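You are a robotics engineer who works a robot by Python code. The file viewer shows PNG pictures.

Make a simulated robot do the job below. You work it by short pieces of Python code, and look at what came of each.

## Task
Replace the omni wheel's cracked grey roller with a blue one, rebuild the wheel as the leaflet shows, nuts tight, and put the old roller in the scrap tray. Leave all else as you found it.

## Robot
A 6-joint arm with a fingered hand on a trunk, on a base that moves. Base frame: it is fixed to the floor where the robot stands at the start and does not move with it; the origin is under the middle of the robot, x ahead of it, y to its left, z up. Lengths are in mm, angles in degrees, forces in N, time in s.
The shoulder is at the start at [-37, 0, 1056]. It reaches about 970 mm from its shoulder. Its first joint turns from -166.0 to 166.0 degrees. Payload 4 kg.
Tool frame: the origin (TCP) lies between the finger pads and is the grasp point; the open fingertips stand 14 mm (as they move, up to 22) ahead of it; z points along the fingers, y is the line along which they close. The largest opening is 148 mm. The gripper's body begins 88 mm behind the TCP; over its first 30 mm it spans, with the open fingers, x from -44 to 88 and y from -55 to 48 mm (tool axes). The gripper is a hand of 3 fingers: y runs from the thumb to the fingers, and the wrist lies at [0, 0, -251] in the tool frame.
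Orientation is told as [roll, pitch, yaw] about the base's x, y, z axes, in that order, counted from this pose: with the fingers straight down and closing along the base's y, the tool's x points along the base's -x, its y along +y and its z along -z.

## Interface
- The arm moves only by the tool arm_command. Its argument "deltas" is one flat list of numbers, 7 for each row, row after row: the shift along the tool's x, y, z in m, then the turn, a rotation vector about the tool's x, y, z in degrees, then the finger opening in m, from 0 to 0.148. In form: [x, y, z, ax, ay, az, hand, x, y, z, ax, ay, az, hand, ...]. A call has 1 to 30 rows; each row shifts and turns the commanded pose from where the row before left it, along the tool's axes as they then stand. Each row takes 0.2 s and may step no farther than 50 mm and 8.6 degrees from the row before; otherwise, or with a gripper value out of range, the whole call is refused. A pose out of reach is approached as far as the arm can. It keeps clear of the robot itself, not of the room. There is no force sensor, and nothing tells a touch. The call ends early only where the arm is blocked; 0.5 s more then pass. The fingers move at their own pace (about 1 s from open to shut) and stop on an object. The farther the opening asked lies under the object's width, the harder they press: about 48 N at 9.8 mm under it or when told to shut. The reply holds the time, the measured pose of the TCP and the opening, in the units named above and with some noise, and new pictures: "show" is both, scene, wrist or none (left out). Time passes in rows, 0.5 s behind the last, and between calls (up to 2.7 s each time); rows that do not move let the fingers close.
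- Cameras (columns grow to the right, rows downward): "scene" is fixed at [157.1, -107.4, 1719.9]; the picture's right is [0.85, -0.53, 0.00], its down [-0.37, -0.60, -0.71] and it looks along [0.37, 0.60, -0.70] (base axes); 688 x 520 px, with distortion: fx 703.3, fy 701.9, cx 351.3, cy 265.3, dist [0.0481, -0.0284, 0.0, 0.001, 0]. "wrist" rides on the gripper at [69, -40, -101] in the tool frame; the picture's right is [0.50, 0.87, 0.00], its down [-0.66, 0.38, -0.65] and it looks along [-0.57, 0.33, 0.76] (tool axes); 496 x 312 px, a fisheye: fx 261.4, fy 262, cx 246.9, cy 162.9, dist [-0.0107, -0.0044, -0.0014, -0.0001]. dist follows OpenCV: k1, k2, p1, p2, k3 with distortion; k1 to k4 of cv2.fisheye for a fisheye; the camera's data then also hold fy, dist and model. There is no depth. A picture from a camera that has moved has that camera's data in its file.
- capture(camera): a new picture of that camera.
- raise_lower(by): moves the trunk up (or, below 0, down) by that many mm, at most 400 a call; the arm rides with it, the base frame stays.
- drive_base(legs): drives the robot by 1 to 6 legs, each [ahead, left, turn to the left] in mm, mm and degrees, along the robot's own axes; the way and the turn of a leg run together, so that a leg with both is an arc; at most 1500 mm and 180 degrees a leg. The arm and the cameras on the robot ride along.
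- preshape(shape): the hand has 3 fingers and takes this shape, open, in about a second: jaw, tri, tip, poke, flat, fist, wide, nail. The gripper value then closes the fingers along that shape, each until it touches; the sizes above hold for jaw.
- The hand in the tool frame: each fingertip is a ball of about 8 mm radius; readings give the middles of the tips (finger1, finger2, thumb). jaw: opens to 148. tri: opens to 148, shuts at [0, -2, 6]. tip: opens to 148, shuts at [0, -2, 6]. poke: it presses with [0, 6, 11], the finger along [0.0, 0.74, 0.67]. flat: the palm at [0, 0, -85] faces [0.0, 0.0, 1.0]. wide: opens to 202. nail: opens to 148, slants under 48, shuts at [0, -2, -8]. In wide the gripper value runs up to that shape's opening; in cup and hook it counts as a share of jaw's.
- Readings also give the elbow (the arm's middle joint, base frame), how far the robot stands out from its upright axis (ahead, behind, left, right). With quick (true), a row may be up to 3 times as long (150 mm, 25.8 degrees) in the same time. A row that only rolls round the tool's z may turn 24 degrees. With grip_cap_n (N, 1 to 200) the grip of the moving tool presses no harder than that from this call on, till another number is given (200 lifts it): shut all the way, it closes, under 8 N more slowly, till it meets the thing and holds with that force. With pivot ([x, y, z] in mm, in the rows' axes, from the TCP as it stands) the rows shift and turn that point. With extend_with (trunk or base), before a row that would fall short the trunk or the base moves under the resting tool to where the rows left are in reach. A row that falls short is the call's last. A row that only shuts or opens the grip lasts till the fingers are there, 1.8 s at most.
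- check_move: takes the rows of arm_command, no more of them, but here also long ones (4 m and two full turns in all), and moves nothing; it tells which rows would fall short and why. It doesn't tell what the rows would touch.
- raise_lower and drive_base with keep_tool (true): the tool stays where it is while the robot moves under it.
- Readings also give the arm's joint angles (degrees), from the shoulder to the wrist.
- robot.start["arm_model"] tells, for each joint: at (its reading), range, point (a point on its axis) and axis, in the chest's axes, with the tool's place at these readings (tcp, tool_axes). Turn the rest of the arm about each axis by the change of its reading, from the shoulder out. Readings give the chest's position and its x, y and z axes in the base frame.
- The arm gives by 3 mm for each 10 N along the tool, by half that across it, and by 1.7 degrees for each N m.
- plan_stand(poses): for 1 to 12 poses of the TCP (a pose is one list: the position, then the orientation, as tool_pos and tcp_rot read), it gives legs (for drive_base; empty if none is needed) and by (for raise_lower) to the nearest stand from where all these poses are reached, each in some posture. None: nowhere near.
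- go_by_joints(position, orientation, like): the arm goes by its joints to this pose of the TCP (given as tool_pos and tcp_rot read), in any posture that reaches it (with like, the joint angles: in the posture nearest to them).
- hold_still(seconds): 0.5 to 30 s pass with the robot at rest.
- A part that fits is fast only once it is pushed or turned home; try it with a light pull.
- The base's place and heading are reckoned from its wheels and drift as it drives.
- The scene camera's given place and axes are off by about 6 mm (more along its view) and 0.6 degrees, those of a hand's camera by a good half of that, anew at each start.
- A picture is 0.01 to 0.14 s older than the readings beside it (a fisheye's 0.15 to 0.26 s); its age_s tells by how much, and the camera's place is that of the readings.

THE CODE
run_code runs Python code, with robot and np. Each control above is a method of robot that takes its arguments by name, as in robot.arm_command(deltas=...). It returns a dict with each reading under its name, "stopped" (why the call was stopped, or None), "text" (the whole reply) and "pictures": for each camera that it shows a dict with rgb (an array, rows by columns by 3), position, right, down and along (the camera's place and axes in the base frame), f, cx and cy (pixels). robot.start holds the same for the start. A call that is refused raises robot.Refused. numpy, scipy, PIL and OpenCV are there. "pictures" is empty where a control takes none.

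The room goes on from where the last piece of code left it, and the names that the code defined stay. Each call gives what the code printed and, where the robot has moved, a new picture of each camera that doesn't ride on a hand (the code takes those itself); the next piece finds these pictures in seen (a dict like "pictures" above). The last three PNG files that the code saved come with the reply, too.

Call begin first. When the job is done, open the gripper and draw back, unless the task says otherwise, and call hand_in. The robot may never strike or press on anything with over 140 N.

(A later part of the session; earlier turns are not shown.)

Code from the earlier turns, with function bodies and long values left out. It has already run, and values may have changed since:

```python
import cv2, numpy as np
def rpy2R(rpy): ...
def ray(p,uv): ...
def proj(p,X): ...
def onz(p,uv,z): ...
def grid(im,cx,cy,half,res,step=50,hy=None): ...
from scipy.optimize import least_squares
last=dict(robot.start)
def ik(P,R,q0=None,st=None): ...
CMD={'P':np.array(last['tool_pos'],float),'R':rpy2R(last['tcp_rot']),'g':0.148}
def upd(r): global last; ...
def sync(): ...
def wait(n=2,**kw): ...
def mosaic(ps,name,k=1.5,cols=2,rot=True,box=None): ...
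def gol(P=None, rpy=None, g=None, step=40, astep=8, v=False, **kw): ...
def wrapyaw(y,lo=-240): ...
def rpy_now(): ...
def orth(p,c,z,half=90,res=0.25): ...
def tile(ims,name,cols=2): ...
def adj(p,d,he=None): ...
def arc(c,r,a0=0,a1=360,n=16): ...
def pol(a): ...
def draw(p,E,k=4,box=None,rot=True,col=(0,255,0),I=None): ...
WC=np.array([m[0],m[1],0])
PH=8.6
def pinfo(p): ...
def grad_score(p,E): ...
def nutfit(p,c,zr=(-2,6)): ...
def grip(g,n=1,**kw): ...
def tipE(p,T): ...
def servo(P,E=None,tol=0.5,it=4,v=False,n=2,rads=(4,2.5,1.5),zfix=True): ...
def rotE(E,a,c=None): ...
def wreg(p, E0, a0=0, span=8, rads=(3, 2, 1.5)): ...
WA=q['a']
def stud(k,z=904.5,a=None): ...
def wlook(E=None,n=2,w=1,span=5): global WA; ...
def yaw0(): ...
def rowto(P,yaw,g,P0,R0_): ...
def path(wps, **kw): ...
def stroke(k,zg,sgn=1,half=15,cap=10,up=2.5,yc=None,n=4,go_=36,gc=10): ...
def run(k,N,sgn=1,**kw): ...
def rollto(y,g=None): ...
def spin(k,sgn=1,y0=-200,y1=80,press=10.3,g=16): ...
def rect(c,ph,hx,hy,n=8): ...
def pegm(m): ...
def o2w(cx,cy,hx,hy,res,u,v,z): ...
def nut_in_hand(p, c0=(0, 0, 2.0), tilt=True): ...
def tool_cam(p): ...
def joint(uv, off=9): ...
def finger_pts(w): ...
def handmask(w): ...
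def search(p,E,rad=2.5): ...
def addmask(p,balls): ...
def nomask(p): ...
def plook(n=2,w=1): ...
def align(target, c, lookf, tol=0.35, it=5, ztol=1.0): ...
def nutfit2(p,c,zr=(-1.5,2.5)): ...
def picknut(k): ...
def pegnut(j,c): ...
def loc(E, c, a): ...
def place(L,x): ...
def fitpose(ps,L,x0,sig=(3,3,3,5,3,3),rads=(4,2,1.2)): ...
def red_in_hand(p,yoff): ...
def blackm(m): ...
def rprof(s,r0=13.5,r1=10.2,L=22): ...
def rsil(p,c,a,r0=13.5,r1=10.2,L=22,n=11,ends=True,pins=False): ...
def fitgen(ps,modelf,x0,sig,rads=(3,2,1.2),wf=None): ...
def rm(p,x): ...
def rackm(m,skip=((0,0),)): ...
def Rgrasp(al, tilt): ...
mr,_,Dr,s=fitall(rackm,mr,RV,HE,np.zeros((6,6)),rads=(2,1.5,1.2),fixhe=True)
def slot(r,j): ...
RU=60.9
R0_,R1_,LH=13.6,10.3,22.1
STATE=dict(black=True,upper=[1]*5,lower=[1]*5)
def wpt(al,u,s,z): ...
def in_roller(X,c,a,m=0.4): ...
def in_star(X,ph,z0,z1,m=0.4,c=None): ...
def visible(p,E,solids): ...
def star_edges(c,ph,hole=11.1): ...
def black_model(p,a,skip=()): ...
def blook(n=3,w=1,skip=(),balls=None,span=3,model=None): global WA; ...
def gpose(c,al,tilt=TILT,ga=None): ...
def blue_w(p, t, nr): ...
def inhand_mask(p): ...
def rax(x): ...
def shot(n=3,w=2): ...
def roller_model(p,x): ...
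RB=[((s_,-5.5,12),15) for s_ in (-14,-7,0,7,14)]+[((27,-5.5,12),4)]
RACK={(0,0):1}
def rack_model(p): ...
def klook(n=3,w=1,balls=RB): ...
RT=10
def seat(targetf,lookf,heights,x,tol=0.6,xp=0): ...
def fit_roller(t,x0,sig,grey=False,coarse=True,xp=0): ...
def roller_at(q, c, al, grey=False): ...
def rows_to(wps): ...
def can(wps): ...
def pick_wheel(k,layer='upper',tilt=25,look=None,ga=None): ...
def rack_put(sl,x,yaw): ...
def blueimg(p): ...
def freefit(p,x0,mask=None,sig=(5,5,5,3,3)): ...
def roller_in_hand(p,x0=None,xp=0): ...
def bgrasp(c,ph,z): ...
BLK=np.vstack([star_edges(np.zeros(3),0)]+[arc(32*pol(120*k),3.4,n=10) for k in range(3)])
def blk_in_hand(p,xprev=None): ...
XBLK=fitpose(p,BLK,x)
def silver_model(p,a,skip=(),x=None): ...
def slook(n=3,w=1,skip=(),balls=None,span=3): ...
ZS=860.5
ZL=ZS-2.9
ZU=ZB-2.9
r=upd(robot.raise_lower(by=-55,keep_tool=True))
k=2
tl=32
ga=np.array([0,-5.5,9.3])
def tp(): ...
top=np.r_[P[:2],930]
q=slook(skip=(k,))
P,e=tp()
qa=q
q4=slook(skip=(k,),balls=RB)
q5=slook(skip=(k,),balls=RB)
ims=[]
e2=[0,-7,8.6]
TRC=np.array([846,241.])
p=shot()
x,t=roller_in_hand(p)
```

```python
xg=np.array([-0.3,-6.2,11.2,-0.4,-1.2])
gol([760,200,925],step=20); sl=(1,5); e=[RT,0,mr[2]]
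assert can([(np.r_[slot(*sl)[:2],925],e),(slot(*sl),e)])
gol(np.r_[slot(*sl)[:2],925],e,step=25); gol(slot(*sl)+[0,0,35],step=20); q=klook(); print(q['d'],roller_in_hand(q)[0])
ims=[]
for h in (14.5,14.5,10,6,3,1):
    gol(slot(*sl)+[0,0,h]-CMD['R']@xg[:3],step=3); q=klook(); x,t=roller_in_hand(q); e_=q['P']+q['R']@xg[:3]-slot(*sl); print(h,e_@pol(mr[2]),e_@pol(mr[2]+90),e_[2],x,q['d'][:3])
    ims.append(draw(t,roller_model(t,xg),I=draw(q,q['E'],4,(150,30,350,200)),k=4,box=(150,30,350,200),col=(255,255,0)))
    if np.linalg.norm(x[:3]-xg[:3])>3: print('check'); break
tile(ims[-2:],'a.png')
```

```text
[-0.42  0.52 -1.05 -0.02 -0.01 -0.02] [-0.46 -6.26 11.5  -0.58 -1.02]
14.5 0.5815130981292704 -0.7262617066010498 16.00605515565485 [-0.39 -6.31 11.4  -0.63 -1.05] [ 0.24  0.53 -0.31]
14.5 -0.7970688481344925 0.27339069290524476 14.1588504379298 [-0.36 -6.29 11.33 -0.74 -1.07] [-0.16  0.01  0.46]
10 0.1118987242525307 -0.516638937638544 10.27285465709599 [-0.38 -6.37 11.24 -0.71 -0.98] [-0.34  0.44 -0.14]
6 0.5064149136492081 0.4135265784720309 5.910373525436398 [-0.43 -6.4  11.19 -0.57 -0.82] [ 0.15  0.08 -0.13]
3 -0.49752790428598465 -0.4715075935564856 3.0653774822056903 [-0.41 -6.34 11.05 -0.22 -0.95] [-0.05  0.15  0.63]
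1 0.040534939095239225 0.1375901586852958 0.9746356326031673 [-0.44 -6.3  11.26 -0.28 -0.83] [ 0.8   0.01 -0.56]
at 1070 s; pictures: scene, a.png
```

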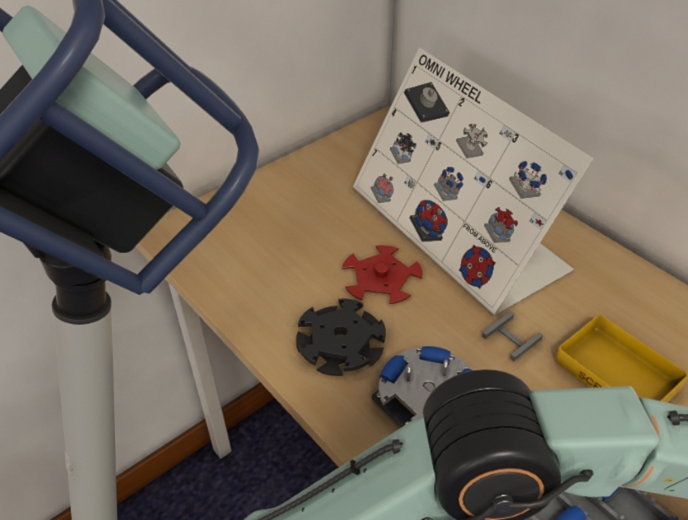

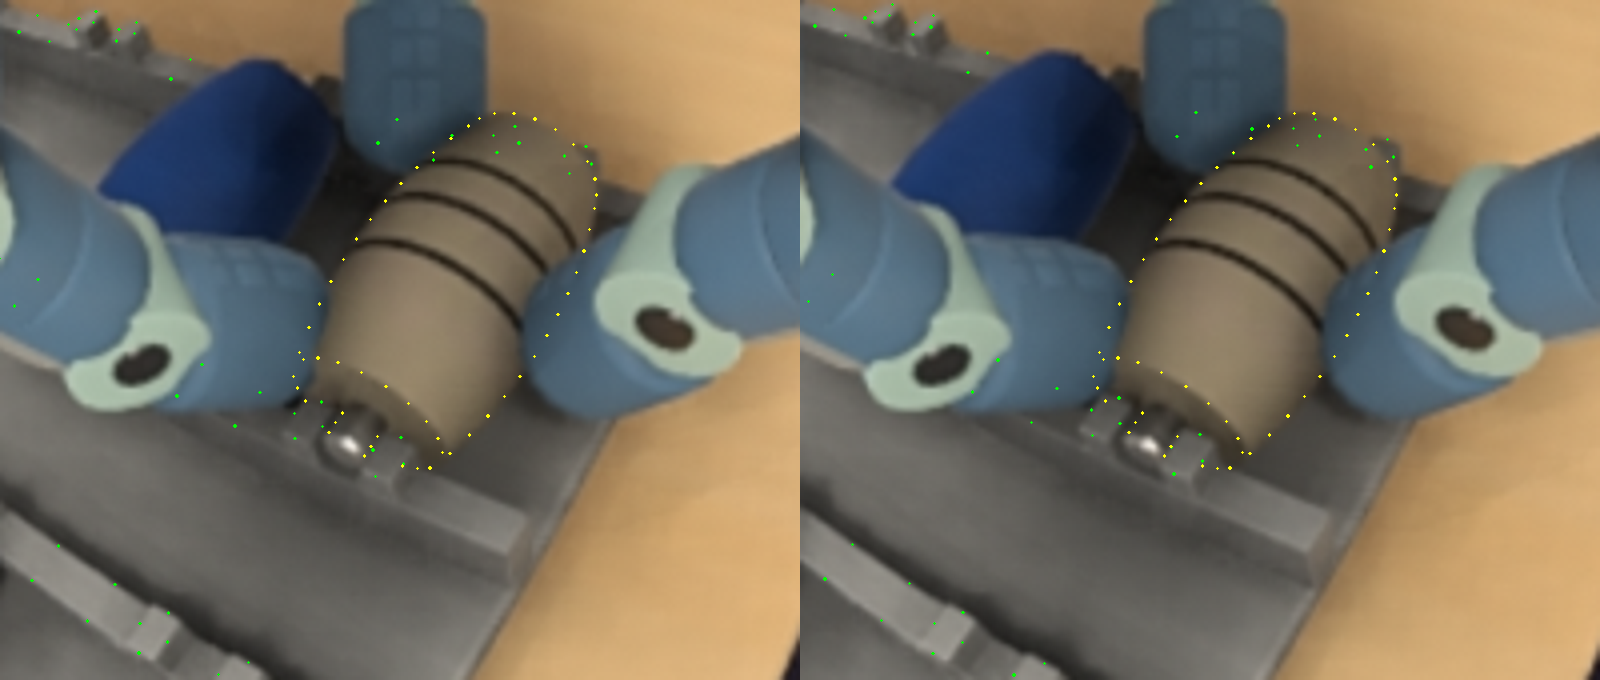

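```python
gol(CMD['P']+[0,0,-0.5]); grip(46); gol(CMD['P']+[0,0,20],step=6); RACK[sl]=1; q=klook(balls=None); r,I0=roller_at(q,slot(*sl),mr[2],grey=True); print('racked',r)
gol(np.r_[CMD['P'][:2],925]); GREY=False
def pick_rack(sl,yaw,h=10.0,grey=False):
    e=[RT,0,yaw]; R=rpy2R(e); ga=np.array([0,-5.8,h]); c=slot(*sl); P=c-R@ga; top=np.r_[P[:2],935]
    assert can([(top,e),(P,e)])
    gol(np.r_[CMD['P'][:2],max(935,CMD['P'][2])]); gol(top,e,g=48); gol(P+[0,0,22],step=20); q=klook(balls=None); r,_=roller_at(q,c,mr[2],grey); print('found',r)
    assert np.abs(r[:3]).max()<2.5
    P=P+np.clip(r[0],-.9,.9)*pol(mr[2])+np.clip(r[1],-1,1)*pol(mr[2]+90)
    gol(P+[0,0,6],step=6); q=klook(balls=None); gol(P); q=klook(balls=None); print('at',q['P']-P)
    if np.abs(q['P']-P).max()>0.8: gol(P)
    grip(15,3,grip_cap_n=8); print(last['grip_width'],last['fingertips']); del RACK[sl]
    gol(CMD['P']+[0,0,16],step=2); p=shot(); x,t=roller_in_hand(p); print('in hand',x,last['grip_width'])
    I=draw(t,roller_model(t,x),4,(150,30,350,200))
    if not grey:
        uv=np.round(proj(t,np.array([x[:3]+[s_,0,-8] for s_ in (-15,0,12)]))).astype(int); b=blueimg(t)[uv[:,1],uv[:,0],0]; assert b.min()>50,b
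    assert x[2]<14
    gol(np.r_[CMD['P'][:2],935],step=15)
    return x,I
x,I1=pick_rack((0,0),mr[2]); tile([I0,I1],'a.png')
```

```text
racked [0.26 0.06 0.42 0.5  0.97]
found [-0.02 -2.55  0.55  0.09  0.62]
Traceback (most recent call last):
  File "code89", line 20, in <module>
    x,I1=pick_rack((0,0),mr[2]); tile([I0,I1],'a.png')
         ~~~~~~~~~^^^^^^^^^^^^^
  File "code89", line 8, in pick_rack
    assert np.abs(r[:3]).max()<2.5
           ^^^^^^^^^^^^^^^^^^^^^^^
AssertionError
at 1078 s; pictures: scene
```

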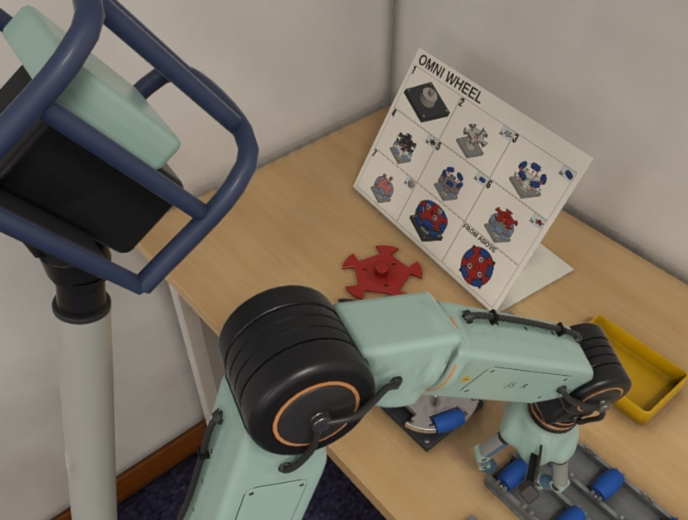

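```python
q=klook(balls=None); r,I=roller_at(q,slot(0,0),mr[2]); print(q['d'],r)
draw(q,q['E'],4,(70,0,430,240)).save('a.png')
```

```text
[-1.89 -0.29 -1.13  0.    0.   -0.03] [-0.04 -0.16  0.47  0.25  0.73]
at 1078 s; pictures: scene, a.png
```

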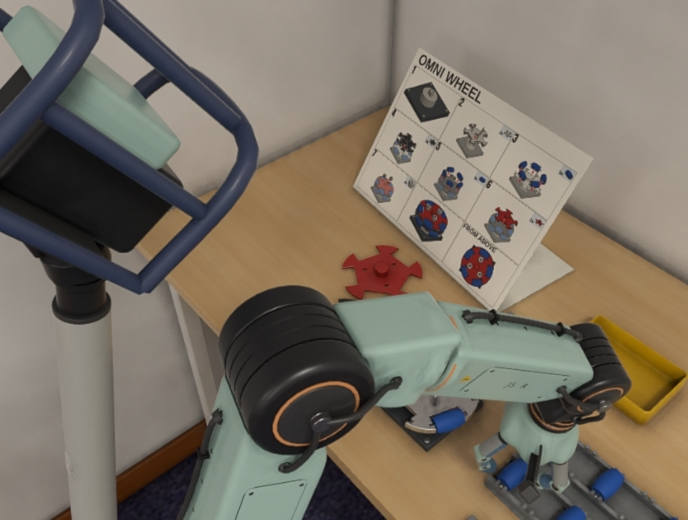

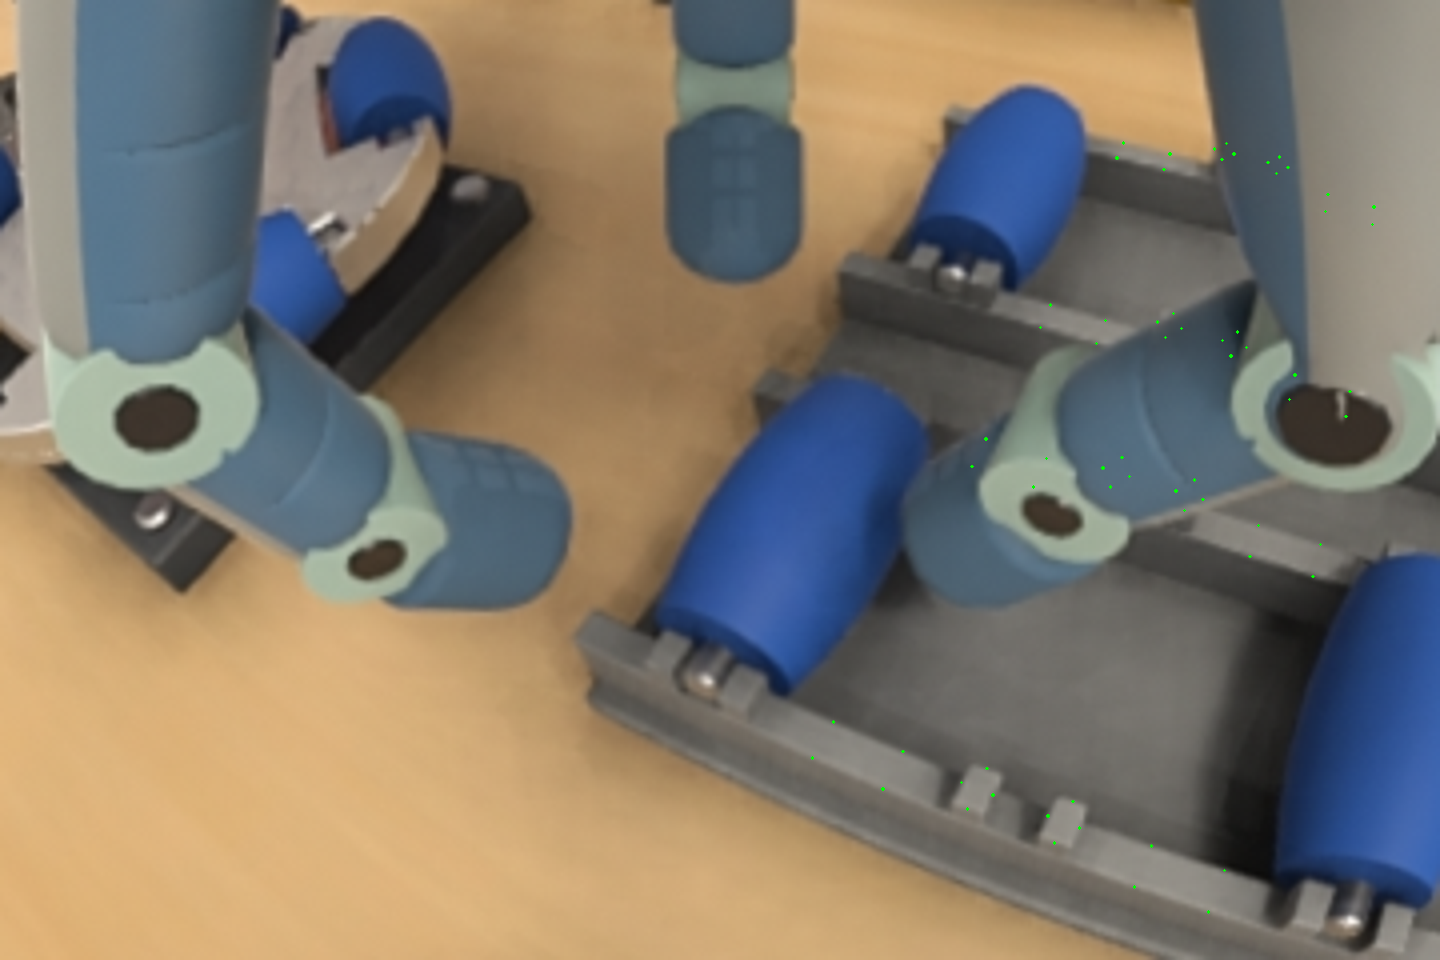

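```python
def rack_model(p):
    E=rackm(mr,skip=tuple(RACK)); sol=[lambda X,c=slot(*s_): in_roller(X,c,pol(mr[2]),0.4) for s_ in RACK]
    E=np.vstack([E]+[rsil(p,slot(*s_),pol(mr[2]),R0_,R1_,LH,n=7,ends=False)[[0,1,2,3,4,5,6,7,8,9,10,11,12,13]] for s_ in RACK])
    d=np.linalg.norm(E[:,:3]-p['position'],axis=1); E=E[d<240]
    return E[visible(p,E,sol)]
def pick_rack(sl,yaw,h=10.0,grey=False):
    e=[RT,0,yaw]; R=rpy2R(e); ga=np.array([0,-5.8,h]); c=slot(*sl); P0=c-R@ga; top=np.r_[P0[:2],935]
    gol(np.r_[CMD['P'][:2],max(935,CMD['P'][2])]); assert can([(top,e),(P0,e)])
    gol(top,e,g=48); P=P0
    for dz in (22,7,0):
        gol(P+[0,0,dz],step=20 if dz>10 else 6); q=klook(balls=None); r,_=roller_at(q,c,mr[2],grey)
        assert np.abs(r[:3]).max()<3.5,r
        P=P0+r[0]*pol(mr[2])+r[1]*pol(mr[2]+90)+[0,0,0.5*r[2]]; print('found',r,'hand',q['P']-P)
    if np.abs(q['P']-P).max()>0.8: gol(P)
    grip(15,3,grip_cap_n=8); print(last['grip_width'],last['fingertips']); del RACK[sl]
    gol(CMD['P']+[0,0,16],step=2); p=shot(); x,t=roller_in_hand(p); print('in hand',x,last['grip_width'])
    I=draw(t,roller_model(t,x),4,(150,30,350,200))
    if not grey:
        uv=np.round(proj(t,np.array([x[:3]+[s_,0,-8] for s_ in (-15,0,12)]))).astype(int); b=blueimg(t)[uv[:,1],uv[:,0],0]; assert b.min()>50,b
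    assert x[2]<14
    gol(np.r_[CMD['P'][:2],935],step=15)
    return x,I
x,I1=pick_rack((0,0),mr[2]); tile([I0,I1],'a.png')
```

```text
found [-0.09 -0.33  0.65  0.18  0.72] hand [ 0.52 -1.27 23.69]
found [-0.19 -0.37  0.6   0.05  0.85] hand [-0.66 -0.46  6.29]
found [-0.2  -0.46  0.79 -0.01  0.76] hand [0.4  0.76 0.  ]
32.7 [[18.0, 12.1, 3.6], [-18.3, 11.2, 5.7], [0.5, -23.9, 6.4]]
in hand [ 0.47 -6.31 10.35 -0.02 -0.93] 32.2
at 1088 s; pictures: scene, a.png
```

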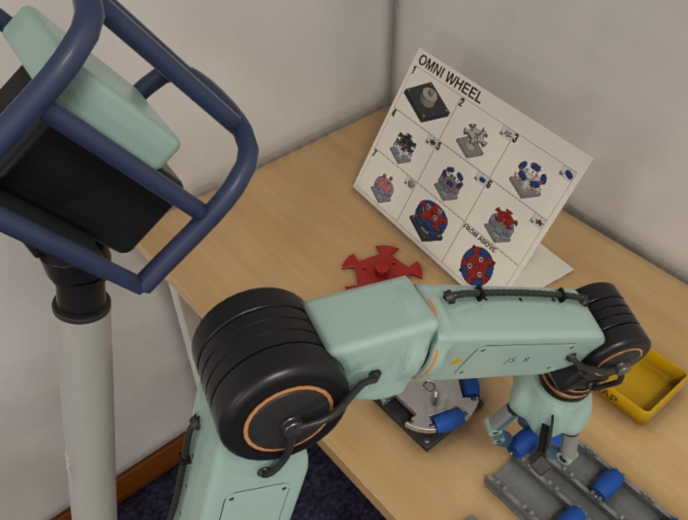

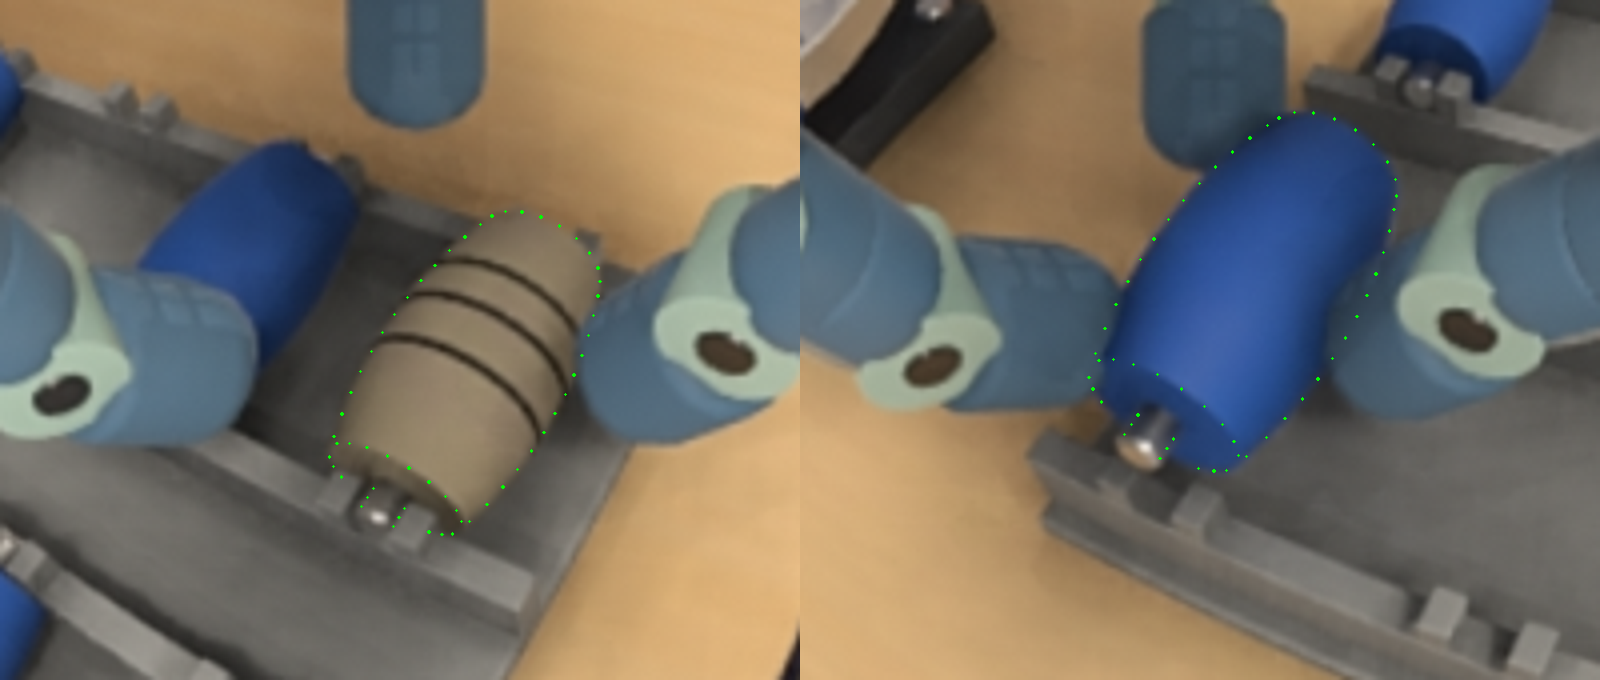

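```python
def wheel_lower(k,layer,x,tilt=30,look=None):
    off,zz=(0,ZU) if layer=='upper' else (36,ZL); look=look or (blook if layer=='upper' else slook)
    al=lambda: PH+WA+72*k+off
    E=lambda: [tilt,0,wrapyaw(al()+90,-245)]
    P,e=gpose(wpt(al(),RU,0,zz),al(),tilt,x[:3]); top=np.r_[P[:2],940]
    assert can([(top,[0,0,e[2]]),(top,e),(P,e)])
    gol(top,[0,0,e[2]],step=25); gol(top,e); gol(P+[0,0,30],step=15); q=look(balls=RB,span=4); x,t=roller_in_hand(q); print(q['d'],WA,x)
    gol(None,E())
    ok,q,x=seat(lambda:(wpt(al(),RU,0,zz),al()+90),lambda: look(balls=RB,span=1),[15.5,11,7,3.5,1.0],x)
    t=tool_cam(q); I=draw(t,roller_model(t,x),I=draw(q,q['E'],4,(110,30,390,230)),k=4,box=(110,30,390,230),col=(255,255,0))
    return ok,x,I
def wheel_release(k,layer,look=None):
    off,zz=(0,ZU) if layer=='upper' else (36,ZL); look=look or (blook if layer=='upper' else slook)
    grip(48); gol(CMD['P']+[0,0,20],step=5); STATE[layer][k]=1; q=look(skip=(k,)); al=PH+WA+72*k+off
    r,I=roller_at(q,wpt(al,RU,0,zz),al+90); print('seated',r); gol(np.r_[CMD['P'][:2],945],step=25); gol(None,[0,0,rpy_now()[2]]); return r,I
ok,x,I=wheel_lower(2,'lower',x); I.save('a.png')
```

```text
[-0.35 -0.5  -0.91 -0.01 -0.   -0.  ] -0.3268798000055583 [-0.04 -6.39 11.12  0.3  -0.47]
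 h 15.5 axial,side,z [ 1.2   0.4  16.13] ang 0.6 in hand [-0.  -6.5 11.5 -0.2 -0.8] w 31.2
 h 15.5 axial,side,z [-0.47  0.41 15.08] ang 0.6 in hand [-0.  -6.6 11.5 -0.1 -0.8] w 31.2
 h 11 axial,side,z [ 0.78  0.46 11.04] ang 0.0 in hand [-0.5 -6.4 12.2  0.1 -0.2] w 31.2
 h 11 axial,side,z [ 0.6   0.26 10.22] ang 0.3 in hand [-0.3 -6.5 11.9 -0.  -0.5] w 31.2
 h 7 axial,side,z [0.74 0.06 6.44] ang 0.2 in hand [-0.6 -6.4 12.3  0.1 -0.3] w 31.2
 h 7 axial,side,z [0.05 0.14 7.27] ang -0.3 in hand [-0.5 -6.4 11.8  0.1  0.7] w 32.6
 h 3.5 axial,side,z [-0.49 -0.23  3.75] ang 0.3 in hand [ 0.  -6.7 11.2 -0.4  0.5] w 32.6
 h 1.0 axial,side,z [ 0.09 -0.36  0.62] ang 0.4 in hand [ 0.2 -6.5 11.  -0.4  0.2] w 32.7
at 1102 s; pictures: scene, a.png
```

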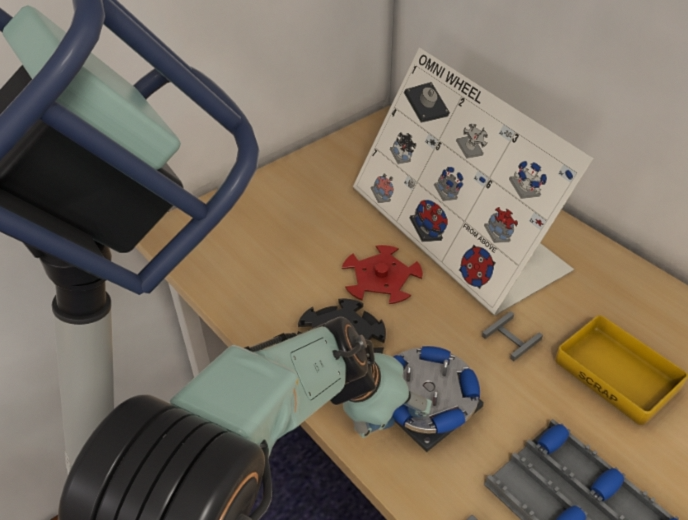

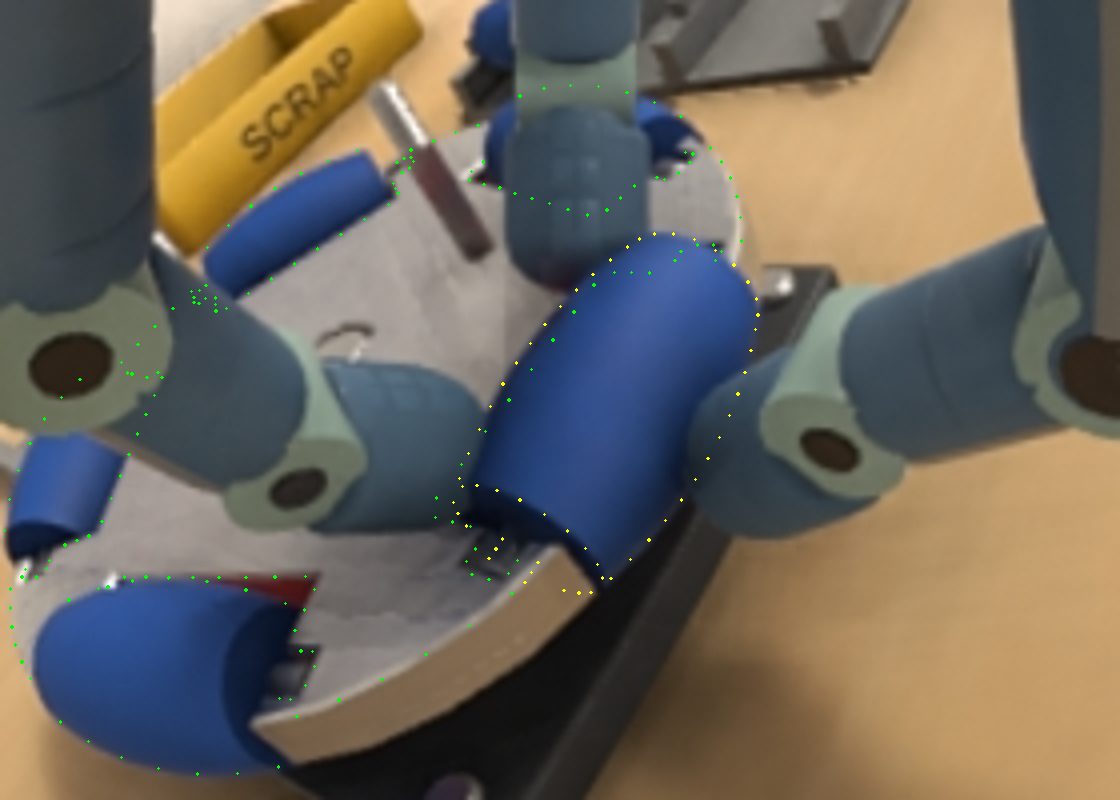

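```python
r,I=wheel_release(2,'lower')
gol([565,352,950],g=148)
r=upd(robot.raise_lower(by=135,keep_tool=True)); print(r['stopped'],r['chest position'],r['trunk travel left (down, up)']); sync(); wait(2); sync()
gol(None,[0,0,-110]); ims=[]; LV3=[]
for y in (-110,-200,-20):
    gol([565,352,925]); rollto(y); q=slook(); print(q['d'],WA); LV3.append(q)
def allroll(ps,zz,off):
    out=[]
    for k in range(5):
        al=PH+WA+72*k+off; c=wpt(al,RU,0,zz)
        def mod(p,x): return rsil(p,c+x[0]*pol(al+90)+x[1]*pol(al)+[0,0,x[2]],pol(al+90+x[3])+[0,0,np.radians(x[4])],R0_,R1_,LH)
        out.append(fitgen(ps,mod,np.zeros(5),[3,3,3,5,5],(2.5,1.5,1.2)))
    return np.array(out)
print(allroll(LV3,ZL,36))
tile([grid(orth(p,WC,ZS,85,0.24),WC[0],WC[1],85,0.24,20) for p in LV3[:2]],'a.png')
```

```text
seated [-0.71 -0.72  0.36  0.37  0.95]
None [127.3, 196.5, 1062.6] [-208.0, 109.0]
[-0.42 -0.44  0.86 -0.02 -0.01 -0.  ] -0.4138726460631812
[ 0.26 -0.78  0.17 -0.02  0.01 -0.  ] -0.1746830894553477
[-0.65 -0.49 -0.24  0.01 -0.02 -0.  ] -0.2894063646488984
[[-0.01  0.18 -0.11  0.08  0.41]
 [-0.09 -0.01  0.03 -0.06 -0.09]
 [-0.69 -0.15  0.39  0.49 -0.2 ]
 [-0.07  0.14 -0.52  0.08 -0.29]
 [ 0.08  0.4  -0.48 -0.19 -0.3 ]]
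at 1118 s; pictures: scene, a.png
```

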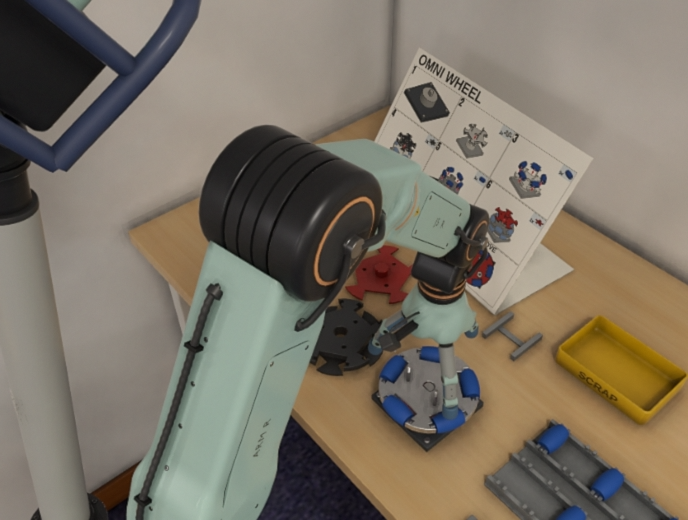

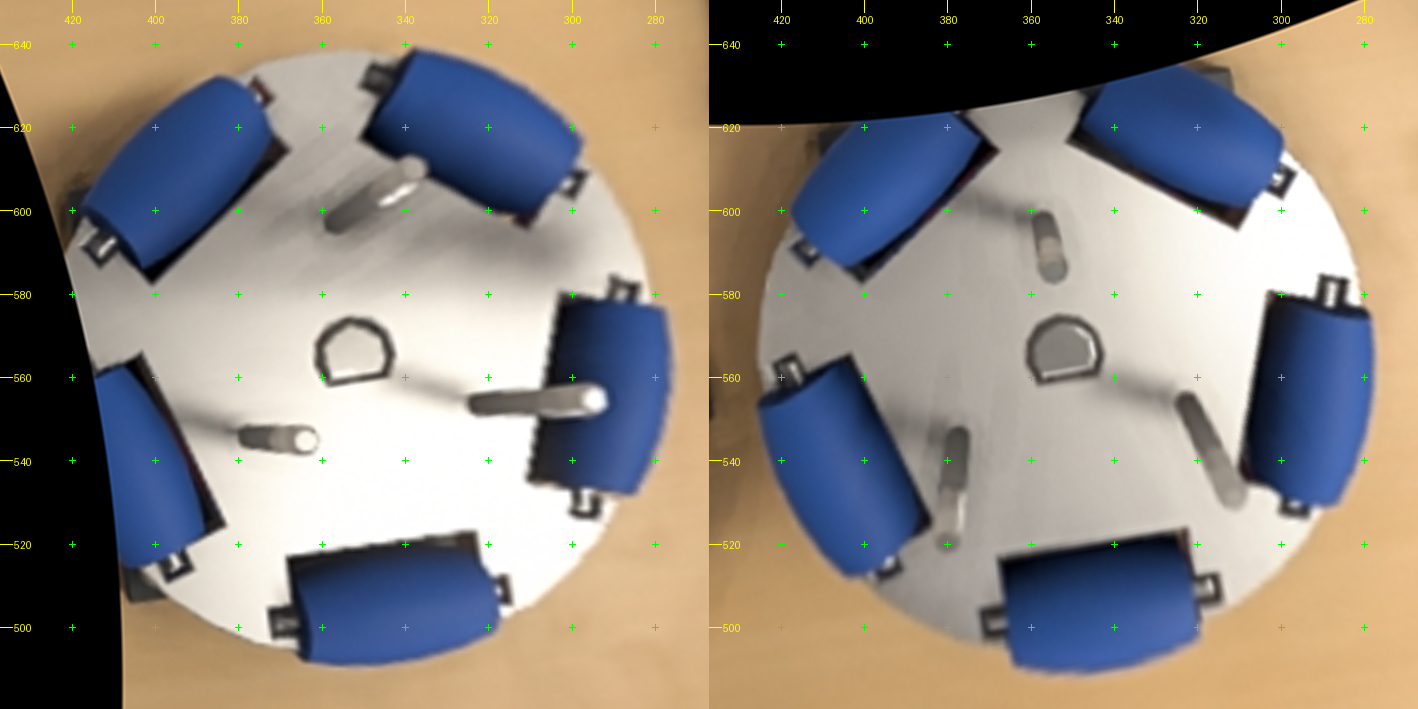

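```python
Pi,e=bgrasp(WC,PH+WA,923); gol(Pi+[0,0,10],e,g=94); gol(Pi); REF=slook(n=6,w=2); print(REF['P']-Pi,REF['d'],WA); WA_ref=WA
I=draw(REF,np.vstack([REF['E']]+[arc(stud(k,ZS+34.8),2.3,n=12) for k in range(3)]),3); I.save('a.png')
gol(Pi+[0,0,30],g=122)
P,e=bgrasp(XBLK[:2],XBLK[3],XBLK[2]+1.5); gol(np.r_[P[:2],950],e); gol(P+[0,0,22],step=20)
for dz in (6,0):
    p=shot(); xb=fitpose(p,BLK,XBLK); CMD['P']=p['P'].copy(); P,e=bgrasp(xb[:2],xb[3],xb[2]+1.5); print(xb,p['P']-P); gol(P+[0,0,dz],e,step=6)
p=shot(); xb=fitpose(p,BLK,XBLK); P,e=bgrasp(xb[:2],xb[3],xb[2]+1.5); print(xb,p['P']-P,last['fingertips']); CMD['P']=p['P'].copy()
if np.abs(p['P']-P).max()>0.8: gol(P)
grip(90,2,grip_cap_n=20); print(last['grip_width'],last['fingertips'])
gol(CMD['P']+[0,0,12],step=2); p=shot(); x,c=blk_in_hand(p); print(x,c); draw(p,place(BLK,x),3,(30,0,470,240)).save('b.png')
```

```text
[-0.27 -0.09  0.94] [-0.98  0.5  -0.28 -0.01  0.01  0.  ] -0.3626455368493013
[517.83 525.6  840.94   8.41   0.23   0.04] [ 1.42 -1.04 21.49]
[518.56 525.41 840.64   8.5    0.32  -0.14] [-1.04  1.21  5.79]
[517.75 526.66 840.51   8.49   0.32  -0.26] [-0.4  -0.64  0.31] [[59.4, 33.9, 5.5], [-60.4, 34.6, 5.8], [-0.5, -68.9, 5.7]]
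100.9 [[51.0, 28.1, 5.6], [-51.2, 28.6, 6.6], [0.7, -59.0, 6.4]]
[517.88 524.84 851.57   8.47   0.27  -0.52] [ 0.07 18.99  2.16]
at 1131 s; pictures: scene, a.png, b.png
```

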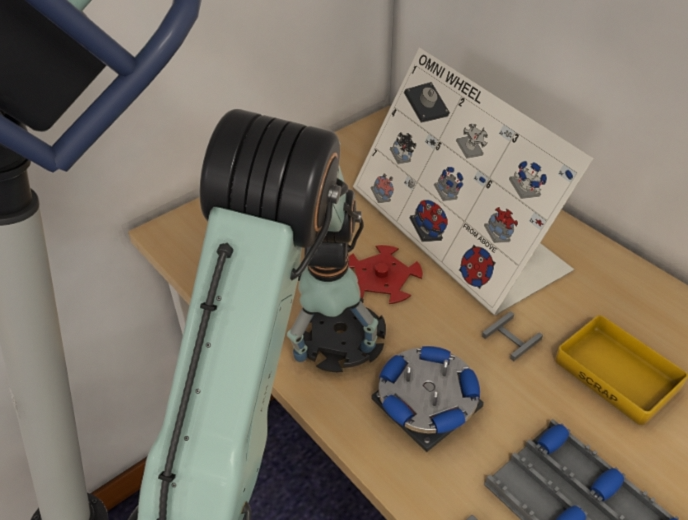

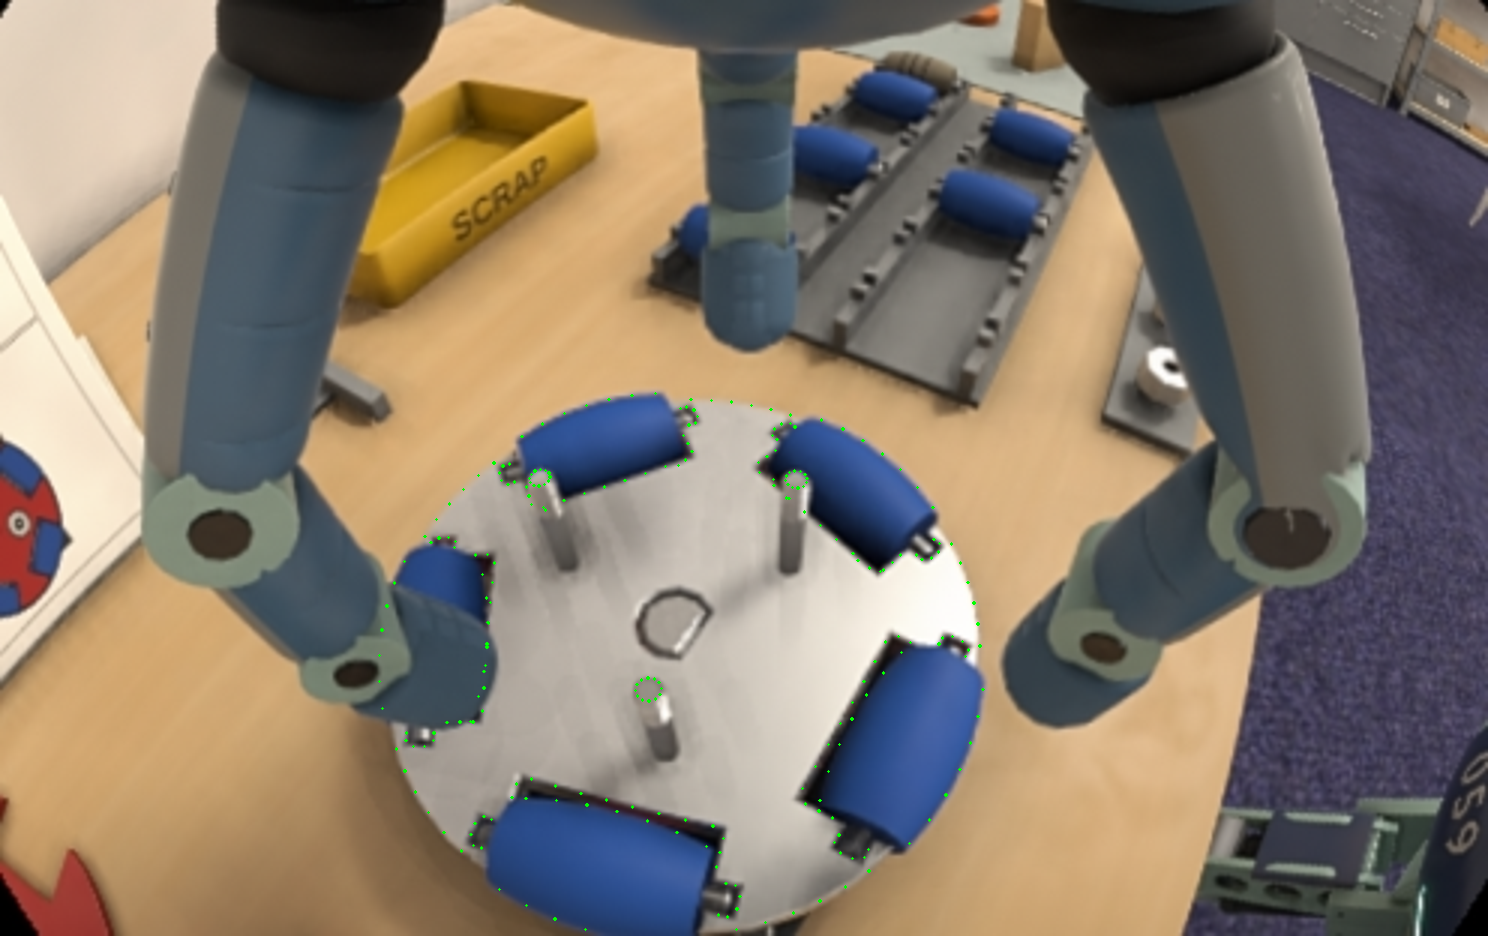

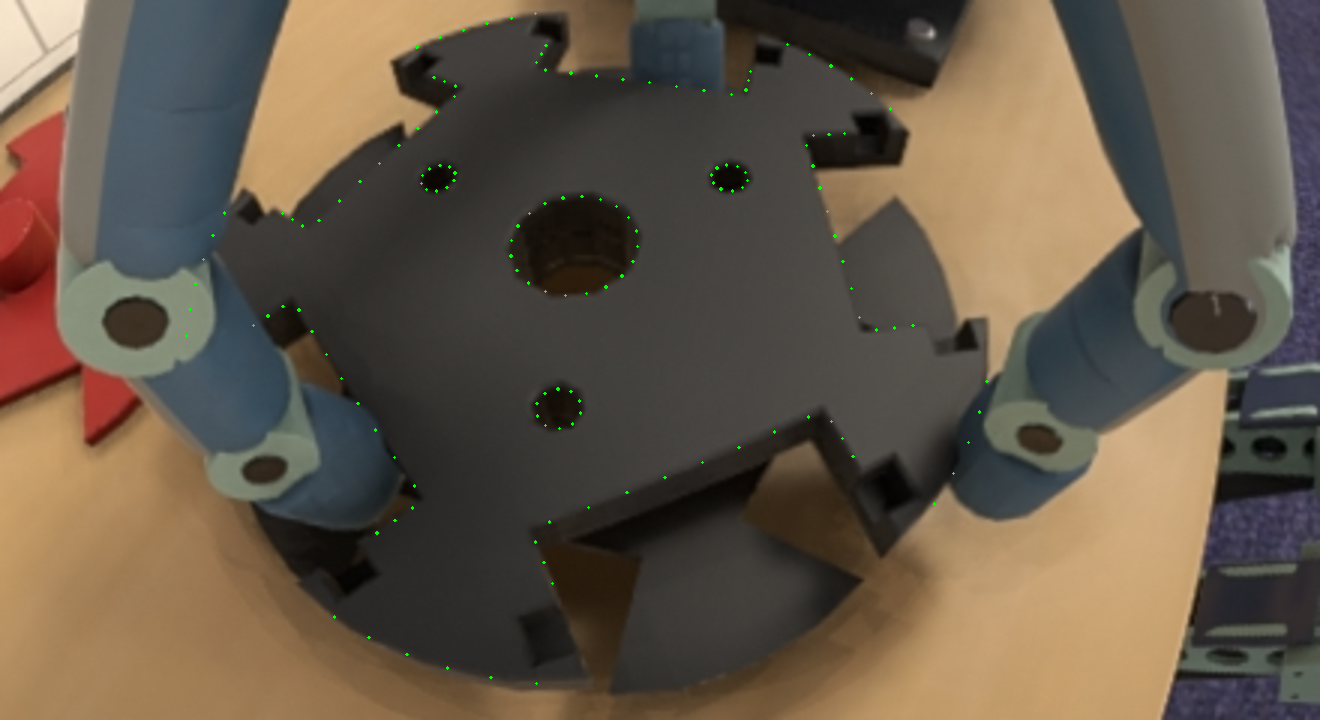

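```python
def refreg(ref,p,held,zf=835,extra=None):
    g0=cv2.cvtColor(ref['rgb'],cv2.COLOR_RGB2GRAY).astype(np.float32); g1=cv2.cvtColor(p['rgb'],cv2.COLOR_RGB2GRAY).astype(np.float32)
    def nrm(g):
        l=np.log(g+8); return np.clip((l-cv2.GaussianBlur(l,(0,0),5))*160+128,0,255).astype(np.uint8)
    M=(handmask(ref['w'])|handmask(p['w'])|held); M=cv2.dilate(M,np.ones((13,13),np.uint8)); 
    pts=cv2.goodFeaturesToTrack(nrm(g0),150,0.03,4,mask=((1-M)*255).astype(np.uint8)).reshape(-1,2)
    X=onz(ref,pts,zf); ok=(X[:,0]>445)&(X[:,0]<900)&(X[:,1]>-60)&(X[:,1]<700)&(ray(ref,pts)[:,2]<-0.2); pts=pts[ok]; X=X[ok]
    init=proj(p,X).astype(np.float32)
    q1,stt,err=cv2.calcOpticalFlowPyrLK(nrm(g0),nrm(g1),pts.astype(np.float32),init.copy(),winSize=(11,11),maxLevel=1,flags=cv2.OPTFLOW_USE_INITIAL_FLOW)
    ok=stt.ravel()>0; X=X[ok]; q1=q1[ok]
    def f(d):
        e=(proj(adj(p,d),X)-q1).ravel(); return np.r_[d/np.array([1,1,1,.1,.1,.1]),np.sign(e)*np.sqrt(np.log1p((e/0.25)**2))]
    d=least_squares(f,np.zeros(6)).x; q=adj(p,d); q['d']=d; q['X']=X; q['res']=np.median(np.linalg.norm(proj(q,X)-q1,axis=1)); return q
def heldmask(p,x,depth):
    M=np.zeros((312,496),np.uint8); E=np.vstack([place(arc([0,0,z],74.5,n=60),x) for z in (0,-depth)])
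    cv2.fillConvexPoly(M,cv2.convexHull(np.round(proj(p,E[:,:3])).astype(np.int32)),1); return M
def blkstate(n=4):
    p=shot(n,1); x,c=blk_in_hand(p); q=refreg(REF,p,heldmask(p,x,22.7)); x,c=blk_in_hand(q); CMD['P']=q['P'].copy()
    B=place(np.array([np.r_[32*pol(120*k)+[0,0,-22.7],1,0,0] for k in range(3)]),x)[:,:3]; e=B-np.array([stud(k,ZS+34.8,WA_ref) for k in range(3)])
    print('hand d',q['d'].round(2),len(q['X']),'res %.2f'%q['res'],'| plate',x.round(2),'in hand',c.round(1),'\n   holes-studs',e.round(1).tolist())
    return q,x,e
grip(86,2); print(last['grip_width'],last['fingertips'])
gol(np.r_[CMD['P'][:2],945],step=12); Pi,e=bgrasp(WC,PH+WA_ref,925); gol(np.r_[Pi[:2],945],e,step=15); gol(Pi,step=6)
q,x,e=blkstate()
I=draw(q,place(BLK,x),3); draw(q,q['X'],3,I=I,col=(255,0,255)).save('a.png')
```

```text
100.7 [[51.0, 28.1, 5.6], [-51.2, 28.6, 6.6], [0.7, -59.0, 6.4]]
hand d [-0.5  -0.03  0.09 -0.01 -0.08  0.06] 64 res 0.11 | plate [565.87 351.72 922.64   8.74   0.23  -0.45] in hand [ 0.4 19.5  2.3] 
   holes-studs [[0.4, -0.2, 4.9], [0.3, -0.7, 4.6], [0.7, -0.6, 4.4]]
at 1138 s; pictures: scene, a.png
```

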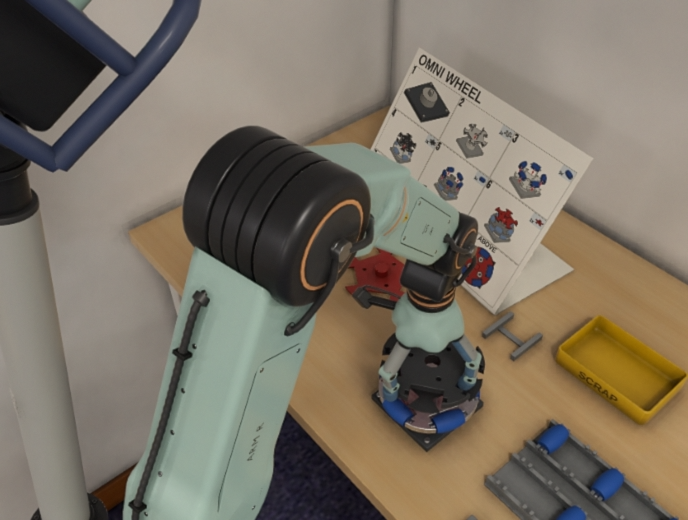

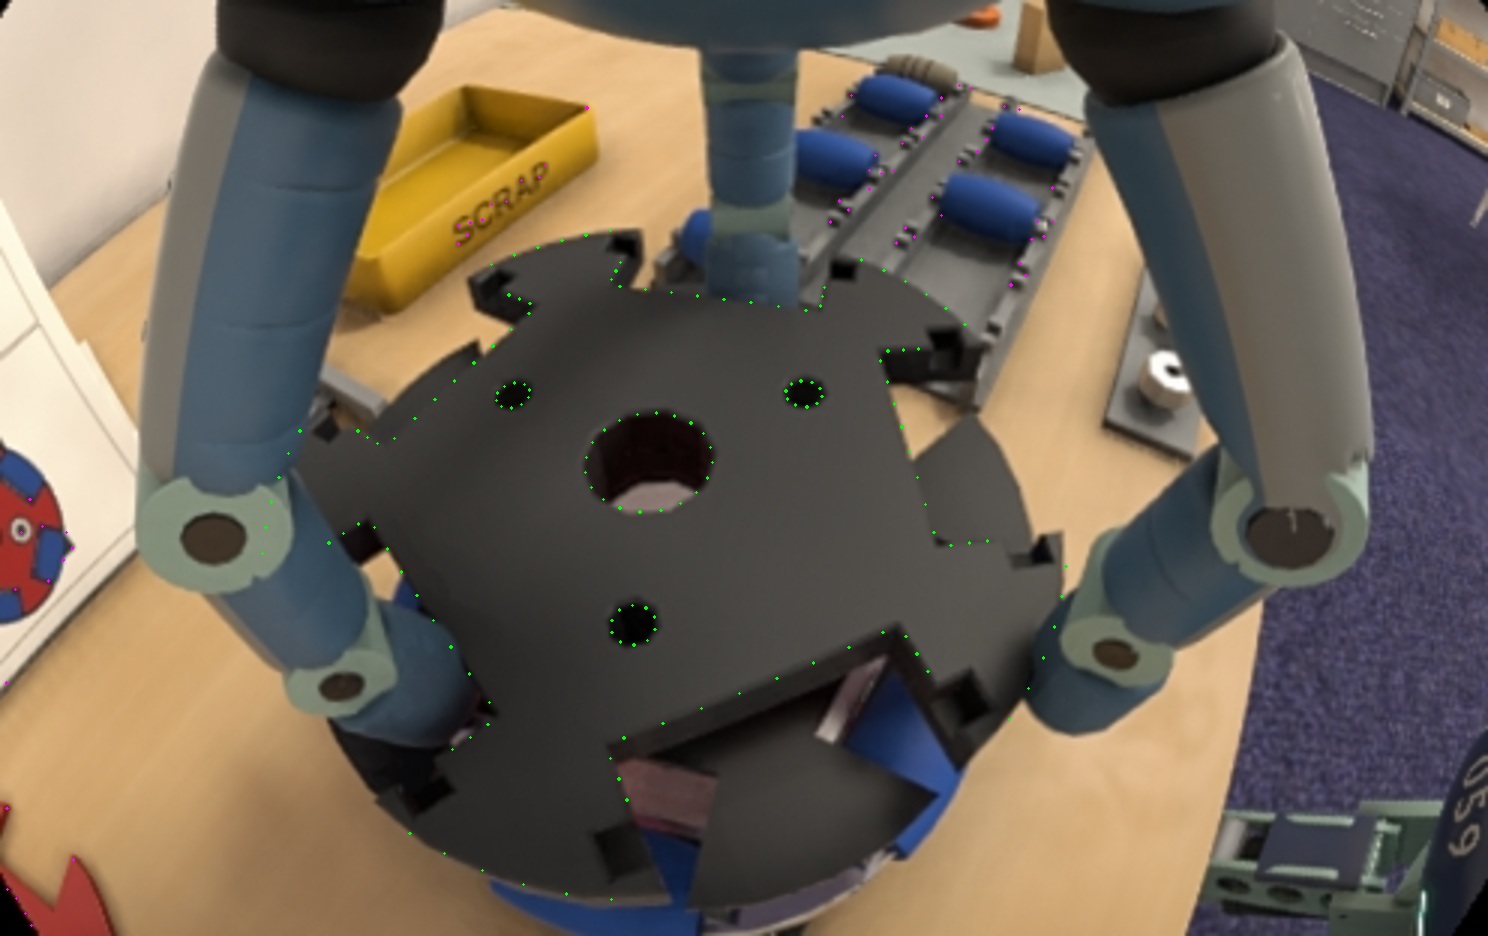

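```python
def blkstep(h,x,e,dy=True):
    m_=e.mean(0); r=rpy_now(); 
    if dy: r[2]-=x[3]-(PH+WA_ref)
    gol(CMD['P']-[m_[0],m_[1],m_[2]-h],r,step=1.5); return blkstate()
for i in range(4):
    q,x,e=blkstep(1.3,x,e,i==0)
    if np.abs(e.mean(0)[:2]).max()<0.45: break
q,x,e=blkstep(-1.5,x,e,False)
q,x,e=blkstep(-4,x,e,False)
```

```text
hand d [-0.71  0.29  1.45  0.09 -0.06 -0.11] 64 res 0.11 | plate [565.56 352.06 919.64   7.79   0.2   -0.32] in hand [ 0.2 19.6  2.3] 
   holes-studs [[0.1, -0.4, 1.8], [0.3, -0.0, 1.6], [-0.1, -0.1, 1.5]]
hand d [-0.12  0.36 -0.93  0.08 -0.08 -0.04] 63 res 0.15 | plate [564.79 352.57 916.42   7.94   0.21  -0.35] in hand [ 0.2 19.6  2.3] 
   holes-studs [[-0.6, 0.2, -1.4], [-0.5, 0.4, -1.6], [-0.8, 0.4, -1.8]]
hand d [-0.54  0.14 -0.14  0.04 -0.08 -0.09] 63 res 0.12 | plate [564.68 352.12 913.48   8.03   0.23  -0.4 ] in hand [ 0.3 19.7  2.3] 
   holes-studs [[-0.7, -0.2, -4.3], [-0.6, -0.0, -4.6], [-0.8, -0.0, -4.7]]
at 1142 s; pictures: scene
```

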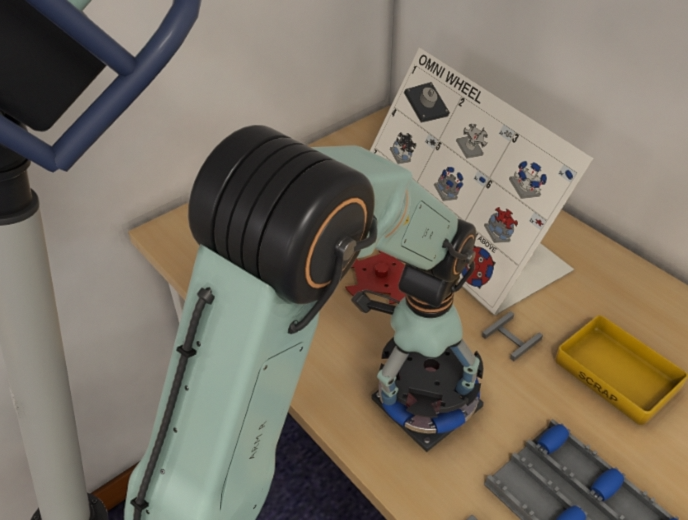

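```python
c0=blk_in_hand(q)[1]
for h in (-11,-18,-25,-28.5,-31.5,-33.5):
    q,x,e=blkstep(h,x,e,False); c1=blk_in_hand(q)[1]
    if abs(c1[2]-c0[2])>1.0 or np.abs(x[4:]).max()>1.6 or e[:,2].mean()>h+2: print('CHECK'); break
draw(q,place(BLK,x),3,(30,0,470,240)).save('a.png')
```

```text
hand d [-0.14  0.09 -0.38  0.07 -0.04 -0.04] 57 res 0.16 | plate [565.89 352.42 906.75   8.09   0.2   -0.36] in hand [ 0.3 19.7  2.3] 
   holes-studs [[0.5, 0.1, -11.0], [0.5, 0.2, -11.3], [0.4, 0.2, -11.4]]
hand d [ 0.05 -0.15 -0.08  0.06 -0.09 -0.04] 54 res 0.21 | plate [564.73 352.37 899.88   7.81   0.32  -0.27] in hand [ 0.2 19.6  2.1] 
   holes-studs [[-0.7, -0.0, -17.9], [-0.5, 0.3, -18.1], [-1.0, 0.3, -18.3]]
hand d [ 0.1   0.45 -0.99  0.08 -0.06 -0.08] 54 res 0.22 | plate [565.53 351.48 892.85   8.32   0.36  -0.35] in hand [ 0.4 19.3  2.5] 
   holes-studs [[0.1, -0.6, -24.9], [0.1, -0.7, -25.1], [0.1, -0.7, -25.4]]
hand d [-0.05 -0.35 -1.34  0.07 -0.07 -0.05] 54 res 0.30 | plate [565.76 351.85 889.05   7.89   0.27  -0.24] in hand [ 0.2 19.5  2.4] 
   holes-studs [[0.3, -0.5, -28.8], [0.4, -0.2, -28.9], [0.1, -0.3, -29.1]]
hand d [-0.12  0.04 -0.67  0.08 -0.09 -0.04] 55 res 0.31 | plate [565.47 352.48 886.48   7.75   0.41  -0.33] in hand [-0.  19.5  2.4] 
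   holes-studs [[0.1, 0.1, -31.3], [0.2, 0.5, -31.4], [-0.2, 0.4, -31.8]]
hand d [-0.19  0.66 -0.9   0.15 -0.01 -0.09] 55 res 0.34 | plate [565.32 351.91 884.6    7.84   0.27  -0.3 ] in hand [ 0.1 19.6  2.5] 
   holes-studs [[-0.1, -0.5, -33.2], [0.0, -0.2, -33.4], [-0.3, -0.2, -33.6]]
at 1150 s; pictures: scene, a.png
```

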